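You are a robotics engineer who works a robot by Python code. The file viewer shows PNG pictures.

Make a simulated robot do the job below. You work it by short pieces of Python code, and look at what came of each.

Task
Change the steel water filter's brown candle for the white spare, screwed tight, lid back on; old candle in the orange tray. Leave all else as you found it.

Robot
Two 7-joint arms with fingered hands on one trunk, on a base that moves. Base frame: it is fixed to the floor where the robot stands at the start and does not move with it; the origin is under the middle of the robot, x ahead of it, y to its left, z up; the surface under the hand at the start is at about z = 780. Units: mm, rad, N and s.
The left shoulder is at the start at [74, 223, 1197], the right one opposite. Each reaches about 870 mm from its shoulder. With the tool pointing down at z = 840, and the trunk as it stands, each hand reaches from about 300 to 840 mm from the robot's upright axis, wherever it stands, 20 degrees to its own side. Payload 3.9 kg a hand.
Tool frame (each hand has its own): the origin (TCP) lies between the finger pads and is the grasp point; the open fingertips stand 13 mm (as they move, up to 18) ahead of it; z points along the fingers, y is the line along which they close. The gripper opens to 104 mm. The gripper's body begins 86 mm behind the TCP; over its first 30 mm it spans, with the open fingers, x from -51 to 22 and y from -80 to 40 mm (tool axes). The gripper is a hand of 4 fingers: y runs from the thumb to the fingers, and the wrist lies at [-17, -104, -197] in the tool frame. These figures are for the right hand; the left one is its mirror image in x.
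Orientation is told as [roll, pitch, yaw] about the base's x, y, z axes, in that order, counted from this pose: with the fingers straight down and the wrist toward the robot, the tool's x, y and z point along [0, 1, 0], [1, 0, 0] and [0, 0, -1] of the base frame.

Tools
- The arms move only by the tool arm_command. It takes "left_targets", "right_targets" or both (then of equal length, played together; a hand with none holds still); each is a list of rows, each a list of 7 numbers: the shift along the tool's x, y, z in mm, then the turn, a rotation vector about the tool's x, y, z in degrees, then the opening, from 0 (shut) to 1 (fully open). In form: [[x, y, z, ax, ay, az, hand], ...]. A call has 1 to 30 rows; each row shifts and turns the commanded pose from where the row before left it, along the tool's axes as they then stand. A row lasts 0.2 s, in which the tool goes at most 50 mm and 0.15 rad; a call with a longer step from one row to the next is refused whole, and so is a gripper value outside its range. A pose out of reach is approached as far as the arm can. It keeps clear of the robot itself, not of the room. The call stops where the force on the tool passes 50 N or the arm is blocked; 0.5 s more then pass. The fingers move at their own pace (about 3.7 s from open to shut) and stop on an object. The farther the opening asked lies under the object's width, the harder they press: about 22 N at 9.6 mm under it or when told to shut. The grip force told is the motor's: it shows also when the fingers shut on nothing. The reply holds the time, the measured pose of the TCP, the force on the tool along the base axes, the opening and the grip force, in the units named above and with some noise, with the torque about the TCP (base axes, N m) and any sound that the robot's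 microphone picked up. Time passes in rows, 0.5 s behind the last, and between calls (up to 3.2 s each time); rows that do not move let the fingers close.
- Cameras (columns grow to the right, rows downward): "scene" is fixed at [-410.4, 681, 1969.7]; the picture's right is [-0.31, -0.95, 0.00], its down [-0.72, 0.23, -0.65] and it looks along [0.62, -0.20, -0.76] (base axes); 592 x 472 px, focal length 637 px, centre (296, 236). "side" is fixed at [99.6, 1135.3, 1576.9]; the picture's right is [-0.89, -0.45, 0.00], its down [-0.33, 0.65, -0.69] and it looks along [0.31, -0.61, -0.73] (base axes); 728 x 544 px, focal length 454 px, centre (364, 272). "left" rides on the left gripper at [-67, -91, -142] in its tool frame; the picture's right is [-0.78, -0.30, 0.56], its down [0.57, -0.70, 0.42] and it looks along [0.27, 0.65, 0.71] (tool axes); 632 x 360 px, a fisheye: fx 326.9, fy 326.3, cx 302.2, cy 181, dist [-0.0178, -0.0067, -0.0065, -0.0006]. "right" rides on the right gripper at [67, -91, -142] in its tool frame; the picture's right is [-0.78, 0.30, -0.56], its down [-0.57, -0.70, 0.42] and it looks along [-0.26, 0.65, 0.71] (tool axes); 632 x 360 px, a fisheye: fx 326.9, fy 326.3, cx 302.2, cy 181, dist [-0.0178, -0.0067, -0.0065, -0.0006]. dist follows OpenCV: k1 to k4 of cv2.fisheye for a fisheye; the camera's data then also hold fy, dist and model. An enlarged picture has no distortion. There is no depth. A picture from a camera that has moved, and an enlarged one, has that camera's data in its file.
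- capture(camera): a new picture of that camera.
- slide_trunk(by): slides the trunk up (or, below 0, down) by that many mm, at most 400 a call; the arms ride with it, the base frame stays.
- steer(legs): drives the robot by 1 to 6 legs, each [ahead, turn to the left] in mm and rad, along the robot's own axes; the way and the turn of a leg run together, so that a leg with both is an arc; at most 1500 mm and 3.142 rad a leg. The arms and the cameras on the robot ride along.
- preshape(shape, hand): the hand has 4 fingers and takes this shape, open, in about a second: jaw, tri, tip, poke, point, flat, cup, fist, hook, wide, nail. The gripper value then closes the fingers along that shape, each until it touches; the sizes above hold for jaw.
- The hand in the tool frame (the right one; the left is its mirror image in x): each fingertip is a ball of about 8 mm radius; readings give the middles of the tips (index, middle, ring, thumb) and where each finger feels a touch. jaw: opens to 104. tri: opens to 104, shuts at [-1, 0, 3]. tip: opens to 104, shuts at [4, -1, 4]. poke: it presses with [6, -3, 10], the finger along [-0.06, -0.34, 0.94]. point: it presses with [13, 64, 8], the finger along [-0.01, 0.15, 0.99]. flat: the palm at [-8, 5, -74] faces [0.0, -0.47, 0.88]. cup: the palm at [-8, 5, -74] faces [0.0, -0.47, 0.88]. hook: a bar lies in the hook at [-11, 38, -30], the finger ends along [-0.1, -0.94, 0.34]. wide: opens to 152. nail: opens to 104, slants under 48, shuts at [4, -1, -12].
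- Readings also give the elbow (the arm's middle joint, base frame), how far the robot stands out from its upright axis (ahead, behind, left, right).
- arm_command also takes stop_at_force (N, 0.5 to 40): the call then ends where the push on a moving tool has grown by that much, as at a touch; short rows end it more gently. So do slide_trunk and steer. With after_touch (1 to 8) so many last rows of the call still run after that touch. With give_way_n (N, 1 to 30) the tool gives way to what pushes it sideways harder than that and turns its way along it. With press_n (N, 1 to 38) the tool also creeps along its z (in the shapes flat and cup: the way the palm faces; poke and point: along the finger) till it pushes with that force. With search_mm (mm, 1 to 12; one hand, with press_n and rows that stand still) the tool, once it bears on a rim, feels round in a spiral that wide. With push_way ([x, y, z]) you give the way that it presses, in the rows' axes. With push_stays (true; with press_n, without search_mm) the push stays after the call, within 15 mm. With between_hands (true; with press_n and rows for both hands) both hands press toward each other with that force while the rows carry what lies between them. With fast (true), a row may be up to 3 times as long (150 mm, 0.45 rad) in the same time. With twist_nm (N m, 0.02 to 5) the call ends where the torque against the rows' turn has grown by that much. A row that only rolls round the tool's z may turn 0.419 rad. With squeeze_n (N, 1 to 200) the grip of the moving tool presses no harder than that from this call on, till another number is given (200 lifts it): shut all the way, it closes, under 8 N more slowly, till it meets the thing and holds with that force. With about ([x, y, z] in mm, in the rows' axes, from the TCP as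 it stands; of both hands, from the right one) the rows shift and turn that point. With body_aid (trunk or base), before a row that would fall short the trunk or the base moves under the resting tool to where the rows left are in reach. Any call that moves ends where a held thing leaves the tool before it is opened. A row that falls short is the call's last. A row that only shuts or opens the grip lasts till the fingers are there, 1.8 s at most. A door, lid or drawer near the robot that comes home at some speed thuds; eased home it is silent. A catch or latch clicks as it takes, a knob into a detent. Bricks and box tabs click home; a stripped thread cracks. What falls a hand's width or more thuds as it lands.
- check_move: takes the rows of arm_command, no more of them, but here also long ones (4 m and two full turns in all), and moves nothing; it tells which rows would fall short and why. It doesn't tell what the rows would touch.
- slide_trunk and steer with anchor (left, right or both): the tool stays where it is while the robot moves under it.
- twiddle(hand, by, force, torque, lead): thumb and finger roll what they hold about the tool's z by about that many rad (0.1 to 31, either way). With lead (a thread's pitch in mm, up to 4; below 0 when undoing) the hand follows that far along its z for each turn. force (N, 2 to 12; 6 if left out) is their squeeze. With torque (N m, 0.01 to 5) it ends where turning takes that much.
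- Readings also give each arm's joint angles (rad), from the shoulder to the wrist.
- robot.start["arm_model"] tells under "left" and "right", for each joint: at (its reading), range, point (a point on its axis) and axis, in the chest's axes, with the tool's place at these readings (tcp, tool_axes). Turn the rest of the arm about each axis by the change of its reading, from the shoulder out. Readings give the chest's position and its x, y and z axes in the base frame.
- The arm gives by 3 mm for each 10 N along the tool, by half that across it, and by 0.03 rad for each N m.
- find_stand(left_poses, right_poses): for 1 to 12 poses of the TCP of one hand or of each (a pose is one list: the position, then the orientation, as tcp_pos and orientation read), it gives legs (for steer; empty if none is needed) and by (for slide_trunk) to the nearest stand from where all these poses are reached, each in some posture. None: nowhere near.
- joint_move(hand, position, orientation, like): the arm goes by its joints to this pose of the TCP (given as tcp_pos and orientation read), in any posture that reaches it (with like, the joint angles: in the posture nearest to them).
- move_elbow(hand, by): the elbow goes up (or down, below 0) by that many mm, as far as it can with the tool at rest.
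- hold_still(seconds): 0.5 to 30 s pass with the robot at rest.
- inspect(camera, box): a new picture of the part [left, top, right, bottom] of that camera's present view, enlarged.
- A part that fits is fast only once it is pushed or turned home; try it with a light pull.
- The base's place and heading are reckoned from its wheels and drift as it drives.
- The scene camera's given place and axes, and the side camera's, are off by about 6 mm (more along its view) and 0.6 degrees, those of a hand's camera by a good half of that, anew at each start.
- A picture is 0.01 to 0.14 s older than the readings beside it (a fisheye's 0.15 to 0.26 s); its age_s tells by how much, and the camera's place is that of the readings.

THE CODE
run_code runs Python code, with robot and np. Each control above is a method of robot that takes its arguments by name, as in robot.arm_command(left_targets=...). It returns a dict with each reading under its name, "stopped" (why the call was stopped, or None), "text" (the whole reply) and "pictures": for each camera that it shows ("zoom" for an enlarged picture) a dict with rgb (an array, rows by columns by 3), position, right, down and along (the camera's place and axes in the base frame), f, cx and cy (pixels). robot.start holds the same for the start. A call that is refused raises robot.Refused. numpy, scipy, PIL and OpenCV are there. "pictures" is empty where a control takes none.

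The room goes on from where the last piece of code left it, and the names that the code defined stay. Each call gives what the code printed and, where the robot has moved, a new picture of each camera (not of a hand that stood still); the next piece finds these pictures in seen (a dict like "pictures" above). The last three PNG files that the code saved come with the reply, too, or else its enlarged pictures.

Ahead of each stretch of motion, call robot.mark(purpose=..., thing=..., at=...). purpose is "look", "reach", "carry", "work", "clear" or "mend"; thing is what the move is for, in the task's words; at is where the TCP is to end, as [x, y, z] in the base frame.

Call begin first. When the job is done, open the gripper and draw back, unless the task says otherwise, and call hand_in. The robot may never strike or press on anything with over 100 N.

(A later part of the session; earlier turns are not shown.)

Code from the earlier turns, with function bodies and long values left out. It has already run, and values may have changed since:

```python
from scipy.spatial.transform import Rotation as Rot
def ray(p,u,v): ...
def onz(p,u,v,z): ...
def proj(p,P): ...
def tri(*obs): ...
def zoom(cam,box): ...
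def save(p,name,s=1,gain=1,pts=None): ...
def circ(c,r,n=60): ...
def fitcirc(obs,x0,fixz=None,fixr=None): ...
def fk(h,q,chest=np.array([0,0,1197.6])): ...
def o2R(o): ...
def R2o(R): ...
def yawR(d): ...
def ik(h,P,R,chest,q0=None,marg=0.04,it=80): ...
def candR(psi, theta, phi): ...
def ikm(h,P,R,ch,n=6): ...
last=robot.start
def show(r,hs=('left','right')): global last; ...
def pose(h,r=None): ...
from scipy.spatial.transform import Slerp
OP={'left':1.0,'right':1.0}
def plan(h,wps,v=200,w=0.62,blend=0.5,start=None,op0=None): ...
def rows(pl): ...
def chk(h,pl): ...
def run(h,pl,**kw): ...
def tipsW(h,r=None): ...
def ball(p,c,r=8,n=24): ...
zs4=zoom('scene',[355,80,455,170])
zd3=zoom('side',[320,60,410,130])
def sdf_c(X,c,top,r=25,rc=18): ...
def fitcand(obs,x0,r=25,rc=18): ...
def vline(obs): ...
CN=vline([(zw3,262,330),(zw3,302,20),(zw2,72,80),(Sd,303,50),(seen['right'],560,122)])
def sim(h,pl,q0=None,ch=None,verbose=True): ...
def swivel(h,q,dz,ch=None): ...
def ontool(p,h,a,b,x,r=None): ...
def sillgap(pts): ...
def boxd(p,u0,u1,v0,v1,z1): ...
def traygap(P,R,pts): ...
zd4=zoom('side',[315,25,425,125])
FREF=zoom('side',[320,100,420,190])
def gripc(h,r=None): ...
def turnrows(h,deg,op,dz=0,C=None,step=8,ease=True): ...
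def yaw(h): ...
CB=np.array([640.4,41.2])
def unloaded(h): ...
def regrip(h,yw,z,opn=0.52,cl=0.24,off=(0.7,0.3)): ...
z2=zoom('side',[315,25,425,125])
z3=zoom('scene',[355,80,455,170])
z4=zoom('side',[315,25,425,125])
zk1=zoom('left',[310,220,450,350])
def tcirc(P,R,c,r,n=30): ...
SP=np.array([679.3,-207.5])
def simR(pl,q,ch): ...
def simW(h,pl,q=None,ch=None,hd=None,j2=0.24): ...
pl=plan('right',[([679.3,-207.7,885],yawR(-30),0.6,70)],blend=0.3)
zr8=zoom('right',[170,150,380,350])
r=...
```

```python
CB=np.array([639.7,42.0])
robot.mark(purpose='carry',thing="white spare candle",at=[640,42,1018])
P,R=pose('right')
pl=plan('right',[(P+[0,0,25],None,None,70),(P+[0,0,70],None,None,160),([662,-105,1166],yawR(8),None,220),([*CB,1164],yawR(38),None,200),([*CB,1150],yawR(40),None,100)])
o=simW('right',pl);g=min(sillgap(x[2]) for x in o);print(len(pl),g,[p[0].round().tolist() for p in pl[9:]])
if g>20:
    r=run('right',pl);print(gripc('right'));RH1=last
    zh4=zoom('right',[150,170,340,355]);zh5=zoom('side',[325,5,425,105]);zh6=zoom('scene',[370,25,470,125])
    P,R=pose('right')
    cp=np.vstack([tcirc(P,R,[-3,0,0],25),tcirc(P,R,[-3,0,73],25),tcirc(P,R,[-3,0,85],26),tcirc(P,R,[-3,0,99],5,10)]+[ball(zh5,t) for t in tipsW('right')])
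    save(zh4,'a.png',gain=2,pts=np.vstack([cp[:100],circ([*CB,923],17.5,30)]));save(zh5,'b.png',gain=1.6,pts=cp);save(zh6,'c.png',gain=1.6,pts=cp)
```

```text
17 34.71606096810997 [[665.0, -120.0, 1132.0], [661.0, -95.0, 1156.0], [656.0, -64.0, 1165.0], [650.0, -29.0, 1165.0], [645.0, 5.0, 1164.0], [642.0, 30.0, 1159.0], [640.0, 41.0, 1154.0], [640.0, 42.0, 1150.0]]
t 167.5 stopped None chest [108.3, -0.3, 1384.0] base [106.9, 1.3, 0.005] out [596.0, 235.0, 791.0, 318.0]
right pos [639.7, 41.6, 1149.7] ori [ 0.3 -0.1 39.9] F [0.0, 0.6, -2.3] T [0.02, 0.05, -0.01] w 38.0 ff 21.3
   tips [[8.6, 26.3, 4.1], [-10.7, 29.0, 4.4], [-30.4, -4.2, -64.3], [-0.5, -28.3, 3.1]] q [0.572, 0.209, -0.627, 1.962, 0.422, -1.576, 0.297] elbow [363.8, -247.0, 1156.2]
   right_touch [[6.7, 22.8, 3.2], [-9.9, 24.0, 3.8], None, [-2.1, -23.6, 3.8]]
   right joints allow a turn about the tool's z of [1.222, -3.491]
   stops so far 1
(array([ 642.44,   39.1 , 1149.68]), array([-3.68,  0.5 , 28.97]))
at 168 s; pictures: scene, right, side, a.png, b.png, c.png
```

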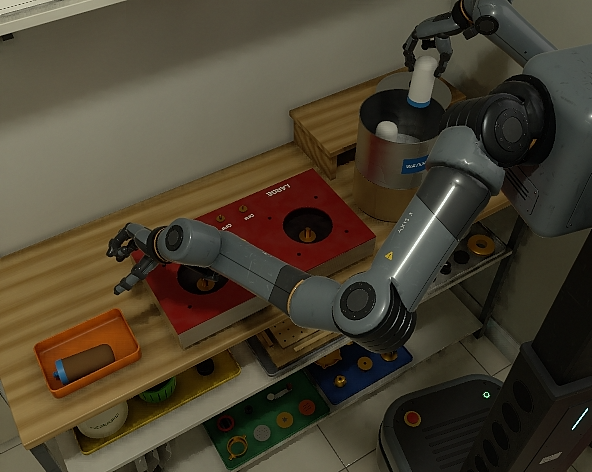

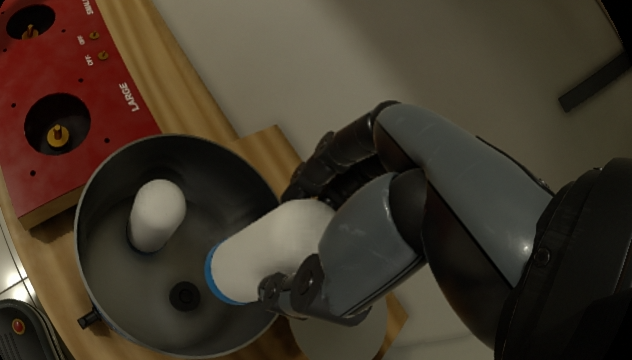

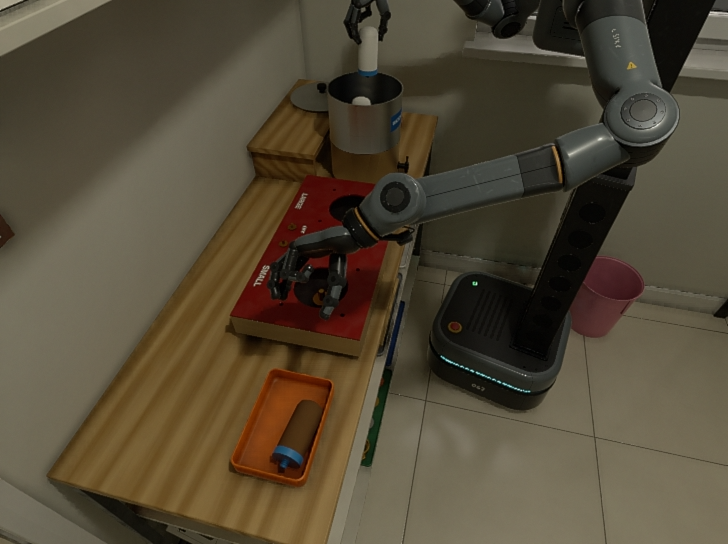

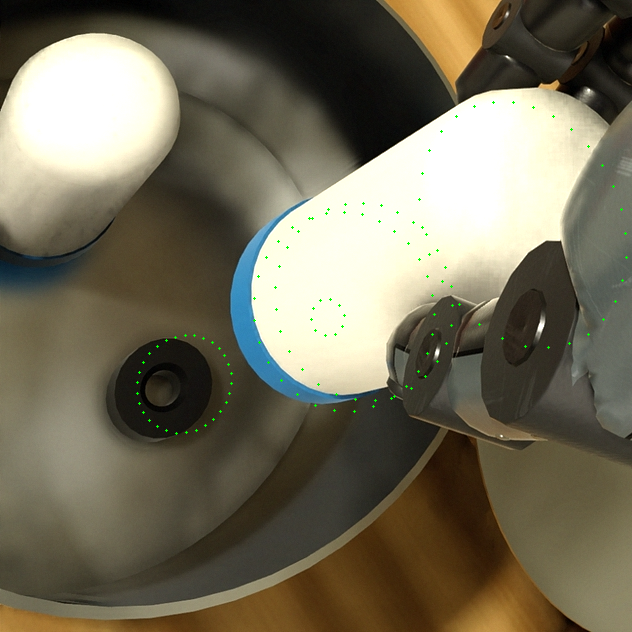

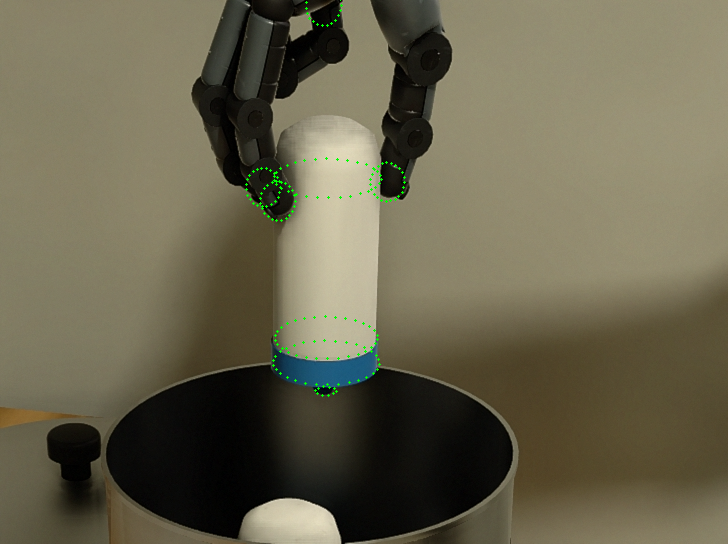

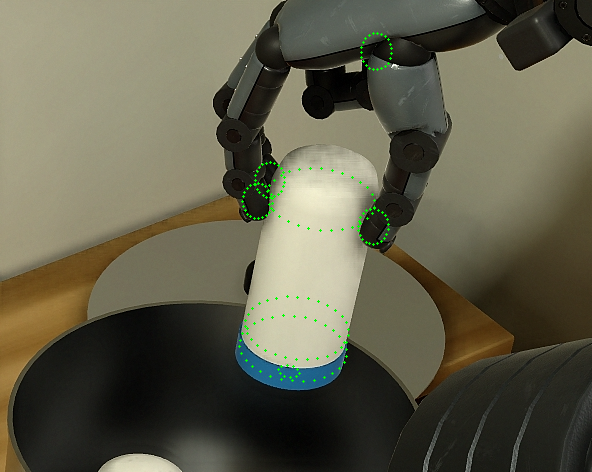

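```python
from scipy.ndimage import map_coordinates,gaussian_filter1d
def latoff(p,c,zs,r=25,win=7):
    c=np.array(c,float);d=c-p['position'][:2];d/=np.linalg.norm(d);n=np.array([-d[1],d[0]]);im=np.sqrt(p['rgb'].astype(float)+2);out=[]
    for z in zs:
        e=[]
        for s in (-1,1):
            t=s*r+np.linspace(-win,win,141);g=0
            for dz in (-1,0,1):
                uv=proj(p,np.c_[c+np.outer(t,n),np.full(len(t),z+dz)])
                g=g+np.array([map_coordinates(im[...,k],[uv[:,1],uv[:,0]],order=1) for k in range(3)])
            g=np.linalg.norm(gaussian_filter1d(g,3,axis=1,order=1),axis=0);e.append(t[np.argmax(g)])
        out.append((z,(e[0]+e[1])/2,e[1]-e[0]))
    return n,np.array(out)
for nm,p,zs in [('scene old',zs4,range(945,1010,10)),('scene old3',z3,range(950,1000,10)),('scene new',zh6,range(1082,1140,8)),('side old',zd4,range(985,1011,5)),('side old',zd3,range(985,1008,5)),('side new',zh5,range(1082,1140,8))]:
    n,o=latoff(p,CB,zs);print(nm,n);print(o.T)
for nm,p,zs in [('side filter',FREF,range(930,1000,10))]:
    n,o=latoff(p,[629,85],zs,r=102,win=6);print(nm,n);print(o.T)
# socket in both hand cameras
skL=(zk1,[(328,235),(355,229),(390,238),(418,268),(428,305),(418,345),(390,371),(360,378),(325,366),(300,340)])
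skR=(zh4,[(165,338),(195,348),(211,378),(207,408),(185,432),(160,438),(132,426),(117,395),(123,365),(142,345)])
print(fitcirc([skL,skR],[640,42,923,17]))
for z in (920,923,926):print(z,fitcirc([skL],[640,42,923,17],fixz=z)[0],fitcirc([skR],[640,42,923,17],fixz=z)[0])
```

```text
scene old [0.52 0.85]
[[ 945.    955.    965.    975.    985.    995.   1005.  ]
 [  -2.15   -2.1    -2.1    -2.     -2.1    -1.95   -1.9 ]
 [  50.3    50.2    50.4    50.2    50.4    50.3    50.4 ]]
scene old3 [0.52 0.85]
[[950.   960.   970.   980.   990.  ]
 [ -2.05  -2.1   -2.05  -1.95  -1.95]
 [ 50.3   50.4   50.3   50.3   50.3 ]]
scene new [0.52 0.85]
[[1082.   1090.   1098.   1106.   1114.   1122.   1130.   1138.  ]
 [  -0.3    -0.6    -0.75   -1.     -1.25   -1.5    -1.25    0.05]
 [  50.4    50.4    50.3    50.4    50.3    50.2    49.3    43.7 ]]
side old [0.9  0.44]
[[ 985.    990.    995.   1000.   1005.   1010.  ]
 [   0.     -0.35    2.15   -1.6    -1.6    -1.5 ]
 [  53.     52.5    57.5    49.8    49.8    49.8 ]]
side old [0.9  0.44]
[[ 985.    990.    995.   1000.   1005.  ]
 [   1.15    1.85    0.85   -1.7    -1.7 ]
 [  55.9    57.3    55.1    50.     49.8 ]]
side new [0.9  0.44]
[[1082.   1090.   1098.   1106.   1114.   1122.   1130.   1138.  ]
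 [   1.6     1.55    1.45    1.35    0.25    0.1    -1.65    3.65]
 [  50.     49.9    49.9    49.9    47.9    47.8    44.3    55.3 ]]
side filter [0.89 0.45]
[[930.   940.   950.   960.   970.   980.   990.  ]
 [ -1.63  -0.81  -1.5   -0.73  -1.03  -1.41  -1.5 ]
 [199.71 198.26 199.8  198.26 199.2  199.97 200.14]]
(array([639.04,  43.51, 919.37,  17.92]), array([ 5.3,  4.6,  2.9, -0.2, -2.9, -4.9, -4.9, -3.3, -1. ,  1.5, -0.8, -4.8, -6. , -3.1,  0.5,  2.6,  4. ,  4.6,  3.9,  1.9]))
920 [644.17  44.22 923.    18.13] [633.49  43.6  923.    17.61]
923 [643.26  43.62 931.76  17.96] [632.62  43.52 923.    17.47]
926 [642.36  43.02 923.    17.79] [631.76  43.44 923.    17.32]
at 168 s; pictures: none, as the robot has not moved
```

```python
n2,o=latoff(zh5,CB,range(1082,1156,4),win=4);e=np.c_[o[:,0],o[:,1]-o[:,2]/2,o[:,1]+o[:,2]/2];print(e.T)
print('side slope',np.polyfit(e[:13,0],e[:13,1],1)*[100,1],np.polyfit(e[:8,0],e[:8,2],1)*[100,1])
n1,o=latoff(zh6,CB,range(1082,1130,4),win=4);print('scene slope',np.polyfit(o[:,0],o[:,1],1)*[100,1])
for p in (zd4,zd3,z2,z4):
    _,o=latoff(p,CB,range(972,1008,3),win=4);print('old side right edge',(o[:,1]-o[:,2]/2),np.polyfit(o[:,0],o[:,1]-o[:,2]/2,1)[0]*100)
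zf=zoom('side',[315,65,415,165]);_,o=latoff(zf,[629,85],range(930,1040,10),r=100,win=4);print(o.T)
# true vertical in the side picture: the room corner
zf2=zoom('side',[270,0,370,80]);g=zf2['rgb'].astype(float).sum(2);pts=[]
for y in range(20,500,40):
    x0=int(proj(zf2,[[*CN,1000]])[0,0]);row=gaussian_filter1d(g[y-8:y+8].mean(0),2);row=row-gaussian_filter1d(row,12);x=np.argmin(row[x0-40:x0+40])+x0-40
    o_,d_=ray(zf2,x,y);t=(CN-o_[:2])@d_[:2]/(d_[:2]@d_[:2]);X=o_+t*d_;pts.append((X[2],(X[:2]-CN)@[.83,.56]))
pts=np.array(pts);print(pts.T,np.polyfit(*pts.T,1)[0]*100)
```

```text
[[1082.   1086.   1090.   1094.   1098.   1102.   1106.   1110.   1114.   1118.   1122.   1126.   1130.   1134.   1138.   1142.   1146.   1150.   1154.  ]
 [ -23.4   -23.34  -23.34  -23.63  -23.51  -23.46  -23.51  -23.74  -23.69  -23.63  -23.91  -23.86  -23.8   -23.74  -24.03  -24.03  -24.03  -24.09  -24.14]
 [  26.54   26.49   26.43   26.43   26.37   26.31   26.31   26.26   24.26   24.26   24.14   22.2    21.29   26.03   27.57   24.94   26.31   21.69   22.03]]
side slope [ -1.08 -11.62] [-0.97 37.02]
scene slope [-3.03 32.54]
old side right edge [-22.49 -26.54 -26.54 -26.49 -26.43 -26.43 -26.71 -26.66 -26.6  -26.54 -26.49 -26.43] -5.174825174825357
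old side right edge [-26.2  -26.94 -26.89 -26.83 -26.83 -26.83 -26.83 -26.71 -26.71 -26.71 -26.66 -26.66] -0.03996003996011025
old side right edge [-26.71 -26.6  -26.54 -26.43 -26.43 -26.37 -26.31 -26.6  -26.6  -26.54 -26.49 -26.43] 0.33300033300032644
old side right edge [-26.71 -26.54 -26.54 -26.49 -26.43 -26.37 -26.66 -26.66 -26.6  -26.54 -26.49 -26.43] 0.24642024642025517
[[ 930.    940.    950.    960.    970.    980.    990.   1000.   1010.   1020.   1030.  ]
 [  -1.57   -1.49    0.94   -0.69   -1.     -1.46   -1.6    -1.89   -1.91   -1.09   -0.57]
 [ 199.94  200.    195.03  198.29  199.26  199.71  198.74  198.17  198.    200.    193.71]]
[[1104.96 1087.65 1070.05 1052.14 1033.92 1015.38  996.51  977.31  957.76  937.85  917.6   896.95]
 [   0.8     0.66    0.52    0.38    0.24    0.1    -0.05   -0.2    -0.35   -0.51   -0.15   -0.31]] 0.5848619694921331
at 168 s; pictures: 161_zoom.png, 162_zoom.png
```

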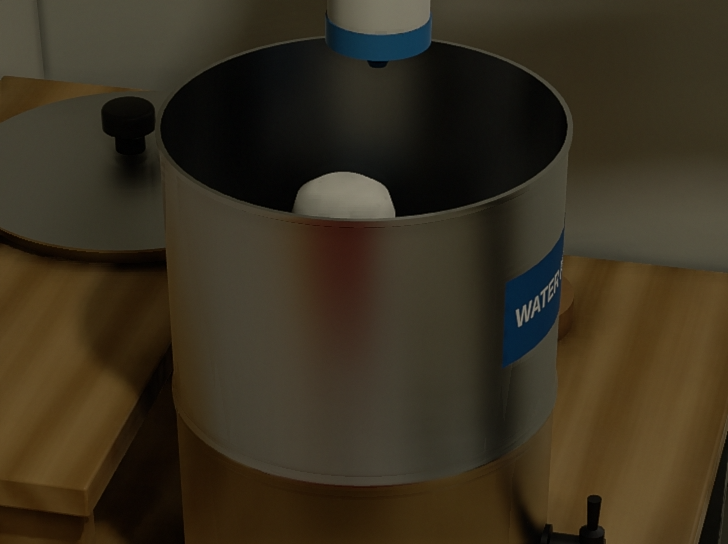

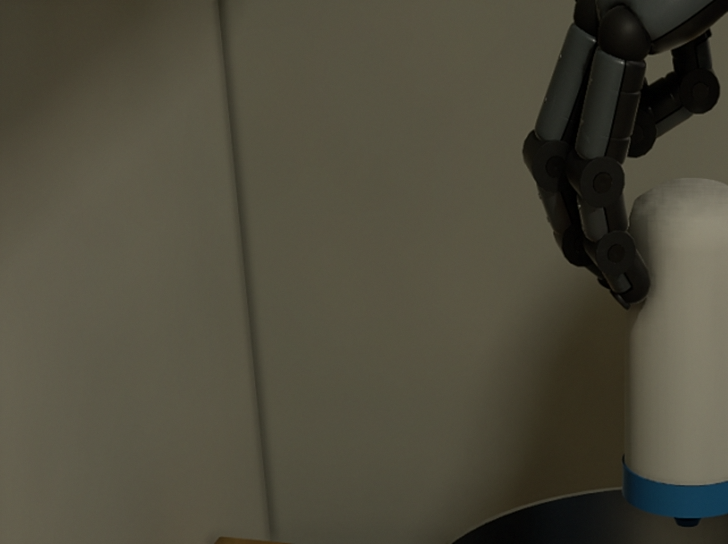

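```python
P,R=pose('right',RH1);tipW=np.array([CB[0]+3.3,CB[1]+0.75,1051]);ax=np.array([0.005,-0.043,1]);ax/=np.linalg.norm(ax)
Tt=R.T@(tipW-P);At=R.T@ax;print(Tt,At)
R2=Rot.from_rotvec(np.cross(ax,[0,0,1])).as_matrix()@R
P2=np.array([*CB,935])-R2@Tt
pl=plan('right',[(P2+[0,0,60],R2,None,100),(P2,R2,None,80)])
o=simW('right',pl);print(min(sillgap(x[2]) for x in o))
r=run('right',pl);P,R=pose('right');print('tip by kinematics',P+R@Tt)
def meas(zs1,zs2):
    a=zoom('scene',[355,80,455,170]);b=zoom('side',[320,45,420,125])
    _,o=latoff(a,CB,zs1,win=6);print('scene (ref -2.05)\n',o.T)
    _,o=latoff(b,CB,zs2,win=6);print('side (ref -1.6; edge -26.55)\n',np.c_[o,o[:,1]-o[:,2]/2].T)
    return a,b
a,b=meas(range(968,1025,6),range(975,1035,6))
```

```text
[-1.73  3.07 98.7 ] [-0.03 -0.02 -1.  ]
55.88093252196725
t 169.8 stopped None chest [108.1, -0.0, 1384.0] base [106.9, 1.3, 0.005] out [592.0, 235.0, 791.0, 326.0]
right pos [635.7, 46.0, 1031.9] ori [-1.9  1.4 39.9] F [-0.1, -0.4, -1.7] T [0.01, 0.05, 0.02] w 38.0 ff 22.1
   tips [[8.6, 26.3, 4.1], [-10.7, 29.0, 4.4], [-30.4, -4.2, -64.3], [-0.5, -28.3, 3.1]] q [0.433, 0.237, -0.77, 1.813, 0.293, -1.318, 0.279] elbow [325.3, -260.2, 1132.0]
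   right_touch [[7.3, 23.3, 3.9], [-10.1, 24.1, 3.9], None, [-1.8, -23.7, 3.0]]
   right joints allow a turn about the tool's z of [1.047, -3.316]
   stops so far 1
tip by kinematics [639.36  42.57 933.27]
scene (ref -2.05)
 [[ 968.    974.    980.    986.    992.    998.   1004.   1010.   1016.   1022.  ]
 [  -2.49   -2.44   -2.4    -2.7    -2.44   -2.36   -2.31   -0.43   -0.09   -0.3 ]
 [  50.34   50.43   50.51   49.91   50.26   50.43   50.34   46.57   43.49   44.09]]
side (ref -1.6; edge -26.55)
 [[ 975.    981.    987.    993.    999.   1005.   1011.   1017.   1023.   1029.  ]
 [   1.46   -0.34    0.73    1.76   -3.3    -3.64   -2.1     0.64   -1.84    1.41]
 [  57.37   54.11   56.09   57.8    47.69   47.     50.09   55.4    50.43   56.77]
 [ -27.23  -27.4   -27.31  -27.14  -27.14  -27.14  -27.14  -27.06  -27.06  -26.97]]
at 170 s; pictures: scene, right, side, 164_zoom.png, 165_zoom.png
```

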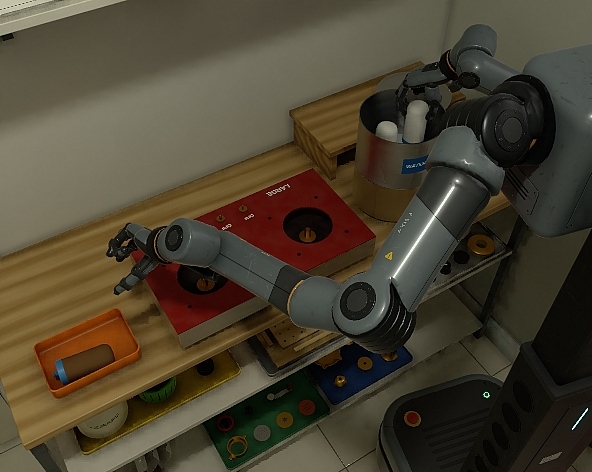

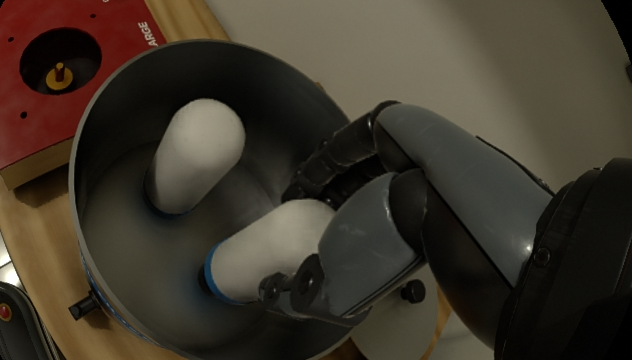

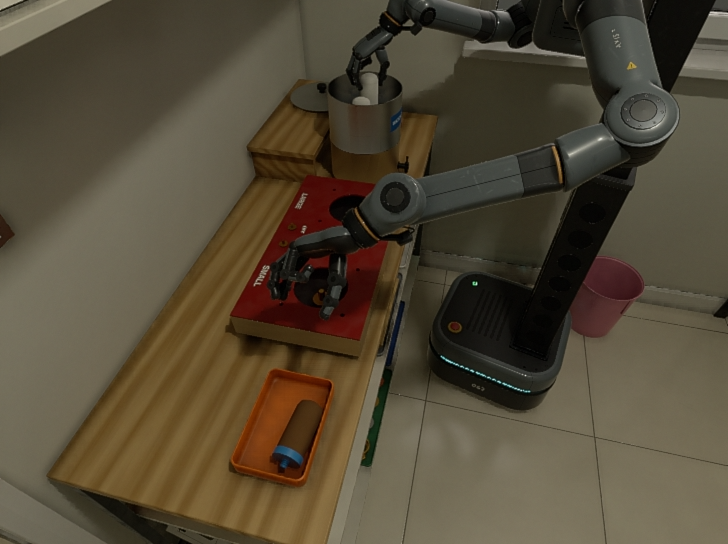

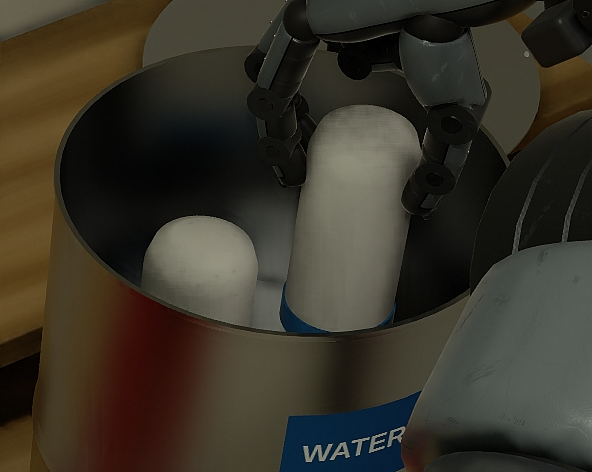

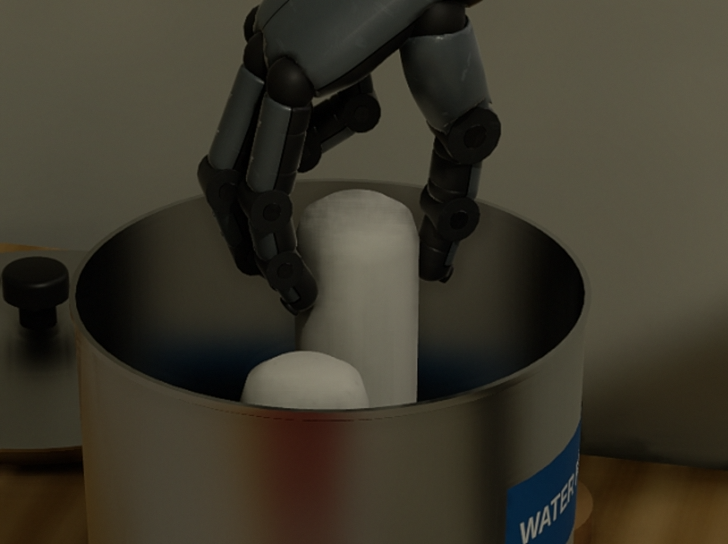

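```python
P,R=pose('right')
pl=[(P+[0.7*min(k/2,1),0,-1.8*k],R,0.24) for k in range(15)]
r=run('right',pl,stop_at_force=3.0);P,R=pose('right');print('tip by kinematics',P+R@Tt)
a,b=meas(range(955,1005,8),range(975,1020,8))
```

```text
t 172.8 stopped stopped in row 13 (right hand): the force on the tool changed by as much as was asked; the commanded pose now lies on the row's line, as far along as the tool got chest [108.1, 0.3, 1384.0] base [106.9, 1.3, 0.005] out [593.0, 235.0, 791.0, 327.0]
right pos [637.2, 46.0, 1014.6] ori [-1.9  1.4 39.9] F [0.3, 1.6, -0.9] T [0.0, -0.02, -0.03] w 38.3 ff 22.3
   tips [[8.6, 26.3, 4.1], [-10.7, 29.0, 4.4], [-30.4, -4.2, -64.3], [-0.6, -28.9, 2.9]] q [0.415, 0.237, -0.782, 1.782, 0.279, -1.274, 0.278] elbow [322.6, -258.8, 1128.9]
   right_touch [[6.8, 23.5, 4.1], [-10.5, 23.6, 3.8], None, [-1.5, -23.8, 3.8]]
   right joints allow a turn about the tool's z of [1.047, -2.443]
   stops so far 1
   stopped in row 13 (right hand) the force on the tool changed by as much as was asked; the commanded pose now lies on the row's line, as far along as the tool got
tip by kinematics [640.86  42.57 915.97]
scene (ref -2.05)
 [[ 955.    963.    971.    979.    987.    995.   1003.  ]
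 [  -2.01   -2.01   -2.01   -1.93   -2.19   -3.69   -0.04]
 [  50.43   50.43   50.43   50.6    49.57   53.94   43.74]]
side (ref -1.6; edge -26.55)
 [[ 975.    983.    991.    999.   1007.   1015.  ]
 [   1.71   -0.21    1.8     0.9    -3.64   -3.17]
 [  56.86   53.17   57.03   55.06   45.97   46.57]
 [ -26.71  -26.8   -26.71  -26.63  -26.63  -26.46]]
at 173 s; pictures: scene, right, side, 168_zoom.png, 169_zoom.png
```

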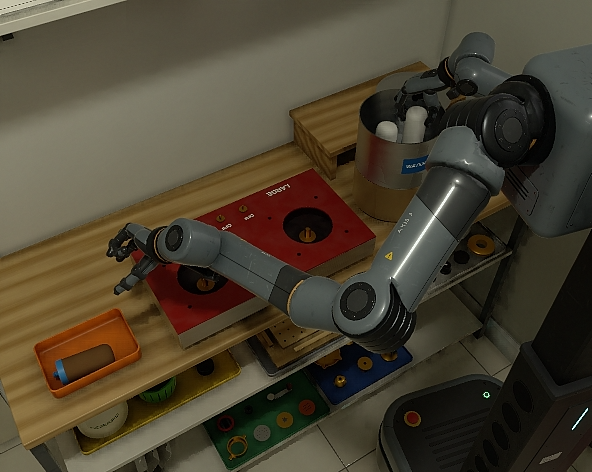

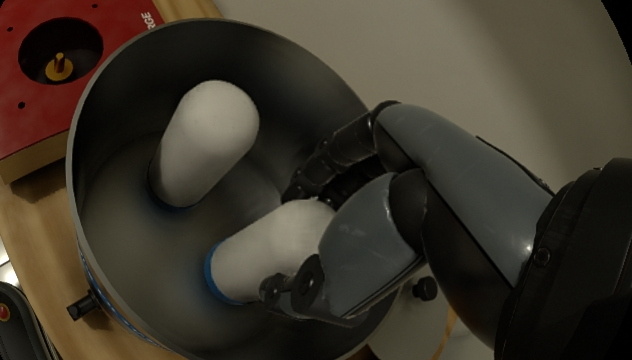

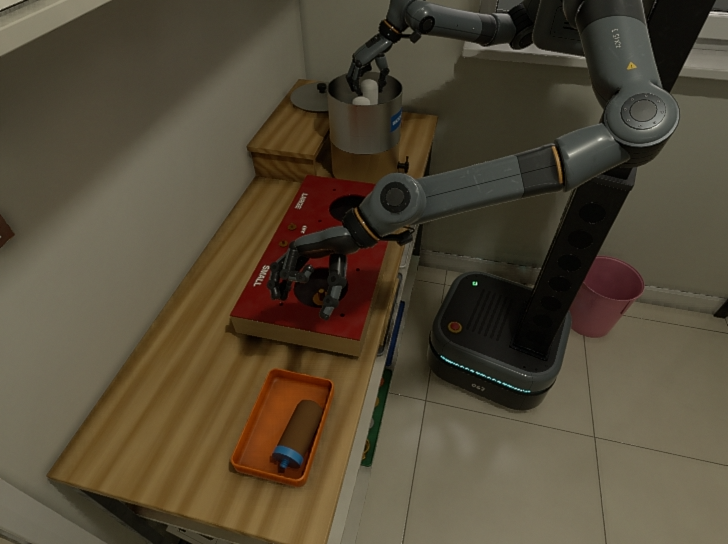

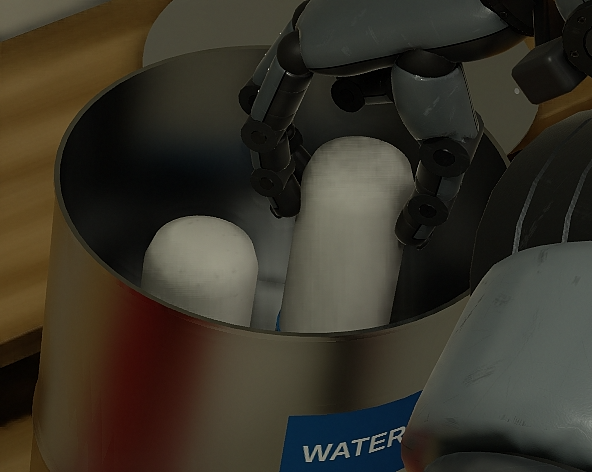

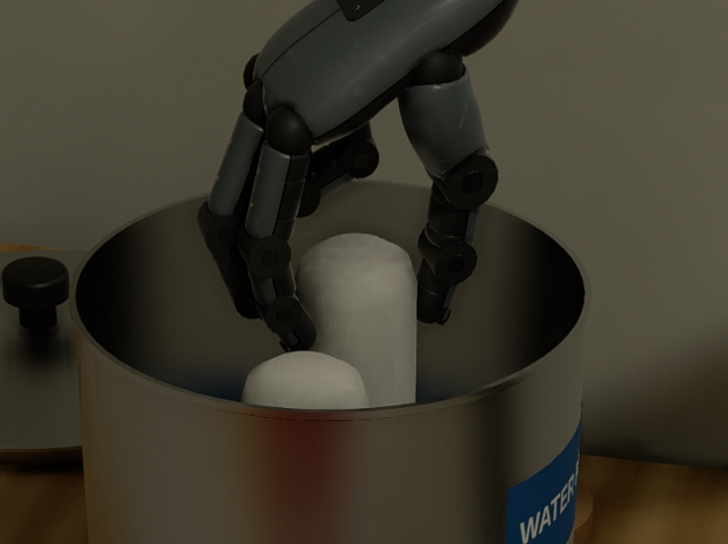

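```python
def topz():
    a=zoom('scene',[355,80,455,170]);b=zoom('side',[320,45,420,125]);return topof(a),topof(b)
def topof(p,c=(638.5,40.3)):
    z=np.linspace(1022,1056,341);g=0
    for dx in np.linspace(-2,2,5):
        uv=proj(p,np.c_[np.full(341,c[0]+dx*.7),np.full(341,c[1]+dx*.7),z]);g=g+map_coordinates(np.sqrt(p['rgb'][...,0].astype(float)+2),[uv[:,1],uv[:,0]],order=1)
    return round(float(z[np.argmin(gaussian_filter1d(g,4,order=1))]),1)
print('old seated',topof(zs4),topof(zd3),topof(zd4),'now',topof(a),topof(b))
robot.mark(purpose='work',thing="white spare candle (screw in)",at=[640,42,1014])
pl=turnrows('right',-64,0.24,dz=-0.5,C=np.array([640.8,42.6]),step=7)
o=simW('right',pl);print(min(sillgap(x[2]) for x in o));chk('right',pl)
r=run('right',pl,press_n=3,twist_nm=0.4);P,R=pose('right');print('tip',P+R@Tt,topz())
```

```text
old seated 1037.0 1036.0 1036.1 now 1046.0 1044.9
56.727455611983444
11 rows: every row is in reach
right fingertips at the last pose, as now bent (base frame): [[670.0, 43.0, 1011.0], [664.0, 24.0, 1012.0], [628.0, 21.0, 1081.0], [615.0, 57.0, 1014.0]]
t 175.6 stopped None chest [107.9, 0.1, 1384.3] base [106.9, 1.3, 0.005] out [594.0, 235.0, 791.0, 290.0]
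right pos [641.8, 46.2, 1014.4] ori [ -1.8   1.6 -24.1] F [-0.8, 1.0, 0.8] T [0.0, -0.01, -0.01] w 38.3 ff 22.5
   tips [[8.6, 26.3, 4.1], [-10.7, 29.0, 4.4], [-30.4, -4.2, -64.3], [0.5, -29.9, 2.8]] q [0.417, -0.113, -0.791, 1.466, -0.387, -1.674, 1.257] elbow [309.3, -159.2, 1127.9]
   right_touch [[6.8, 22.7, 4.2], [-10.6, 23.7, 4.3], None, [-0.3, -23.5, 3.7]]
   right joints allow a turn about the tool's z of [0.0, -3.316]
   stops so far 1
tip [640.13  41.7  915.75] (1039.3, 1055.5)
at 176 s; pictures: scene, right, side, 173_zoom.png, 174_zoom.png
```

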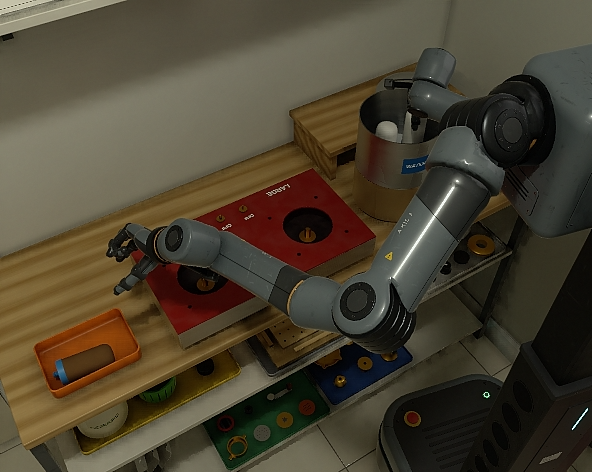

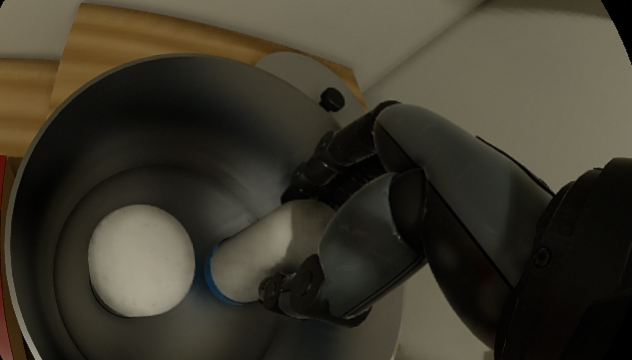

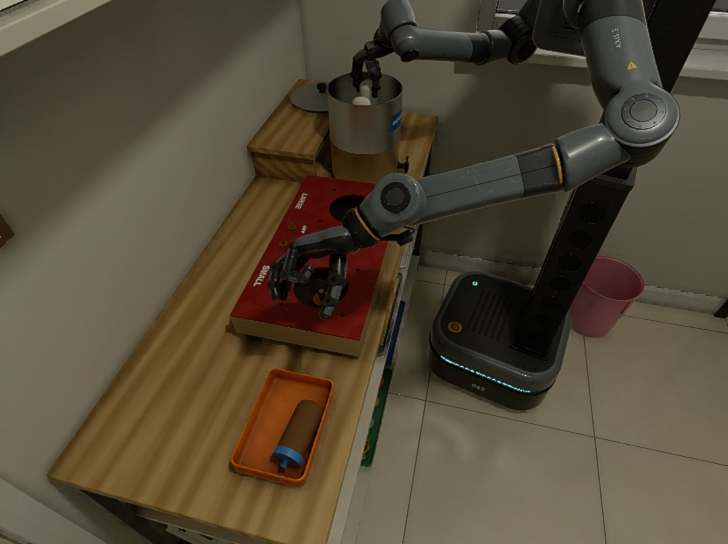

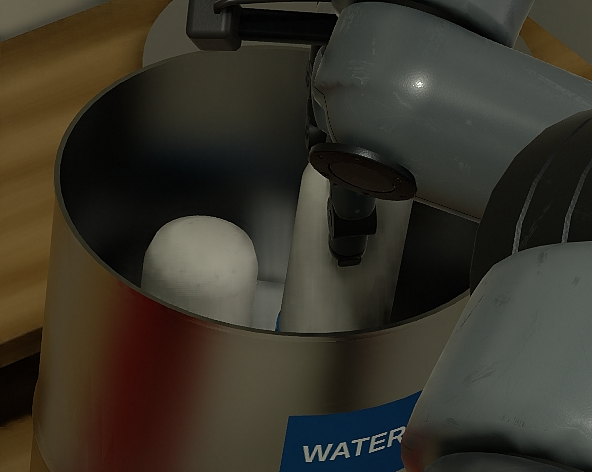

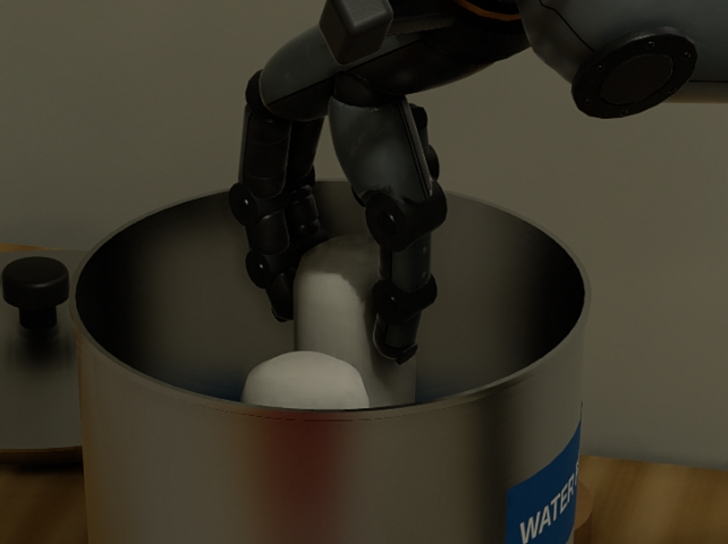

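```python
tot=64
r=robot.arm_command(right_targets=[[0,0,-1,0,0,0,0.24]]*4,stop_at_force=5);show(r,('right',))
```

```text
t 176.6 stopped None chest [109.0, 0.7, 1385.0] base [106.9, 1.3, 0.005] out [594.0, 235.0, 791.0, 287.0]
right pos [641.8, 46.3, 1014.8] ori [ -1.8   1.5 -23.9] F [-1.4, 0.3, -5.4] T [-0.02, 0.0, 0.01] w 38.1 ff 22.1
   tips [[8.6, 26.3, 4.1], [-10.7, 29.0, 4.4], [-30.4, -4.2, -64.3], [0.5, -29.9, 2.8]] q [0.473, -0.04, -0.857, 1.489, -0.284, -1.703, 1.33] elbow [324.8, -177.9, 1134.9]
   right_touch [[7.1, 23.0, 4.0], [-10.4, 23.3, 3.9], None, [-1.3, -23.5, 2.8]]
   right joints allow a turn about the tool's z of [0.175, -3.316]
   stops so far 1
at 177 s; pictures: scene, side
```

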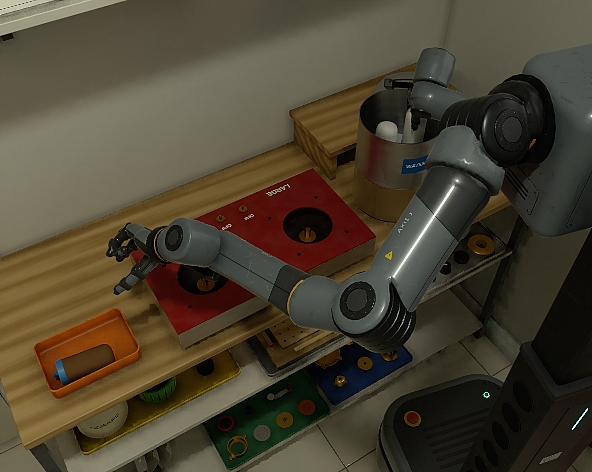

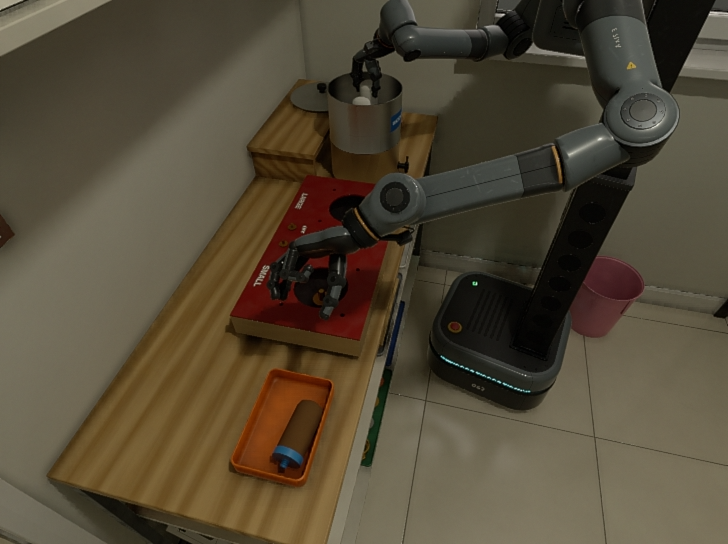

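```python
CBcam=CB.copy();CB=np.array([640.3,42.1]);CH0=np.array([108.1,0,1384.])
def rgap(): return sillgap(fk('right',last['right_joint angles'],np.array(last['chest position']))[2])
def regrip(h,yw,z,opn=0.52,cl=0.24,off=(-0.7,0.3),**kw):
    P,R=unloaded(h);R2=yawR(yw);P2=np.array([*CB,z])-R2@np.array([*off,0])
    n=int(np.ceil(abs(yw-yaw(h))/8.3));sl=Slerp([0,1],Rot.from_matrix(np.array([R,R2])))
    pl=[(P+(P2-P)*min(1,2*t),sl(t).as_matrix(),opn) for t in np.linspace(0,1,n+1)]
    g=min(sillgap(x[2]) for x in simW(h,pl,j2=-0.4));print('   predicted gap',g)
    assert g>25
    rw=[[0,0,0,0,0,0,opn]]+rows(pl)+[[0,0,0,0,0,0,cl]]
    r=robot.arm_command(**{h+'_targets':rw},**kw);OP[h]=cl;show(r,(h,));print('   centre',gripc(h),'gap',rgap());return r
r=regrip('right',38,1013,give_way_n=30);print(topz())
```

```text
predicted gap 40.00274451239267
t 180.3 stopped None chest [107.1, -0.6, 1385.0] base [106.9, 1.3, 0.005] out [596.0, 235.0, 791.0, 352.0]
right pos [640.2, 43.9, 1011.8] ori [-0.3  0.1 37.8] F [-0.6, -0.5, 0.3] T [-0.02, 0.04, -0.01] w 39.2 ff 22.4
   tips [[9.0, 27.5, 4.0], [-11.0, 28.0, 3.9], [-30.5, -7.5, -57.9], [0.5, -29.9, 2.8]] q [0.459, 0.33, -0.845, 1.792, 0.33, -1.203, 0.4] elbow [332.8, -282.5, 1141.4]
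   right_touch [[8.1, 23.7, 3.8], [-8.6, 23.8, 4.0], None, [-1.0, -24.7, 2.7]]
   right joints allow a turn about the tool's z of [1.222, -2.443]
   stops so far 1
   centre (array([ 640.8 ,   42.74, 1011.81]), array([-1.29, -0.23, 29.72])) gap 44.65125689768604
(1045.4, 1044.3)
at 180 s; pictures: scene, right, side, 179_zoom.png, 180_zoom.png
```

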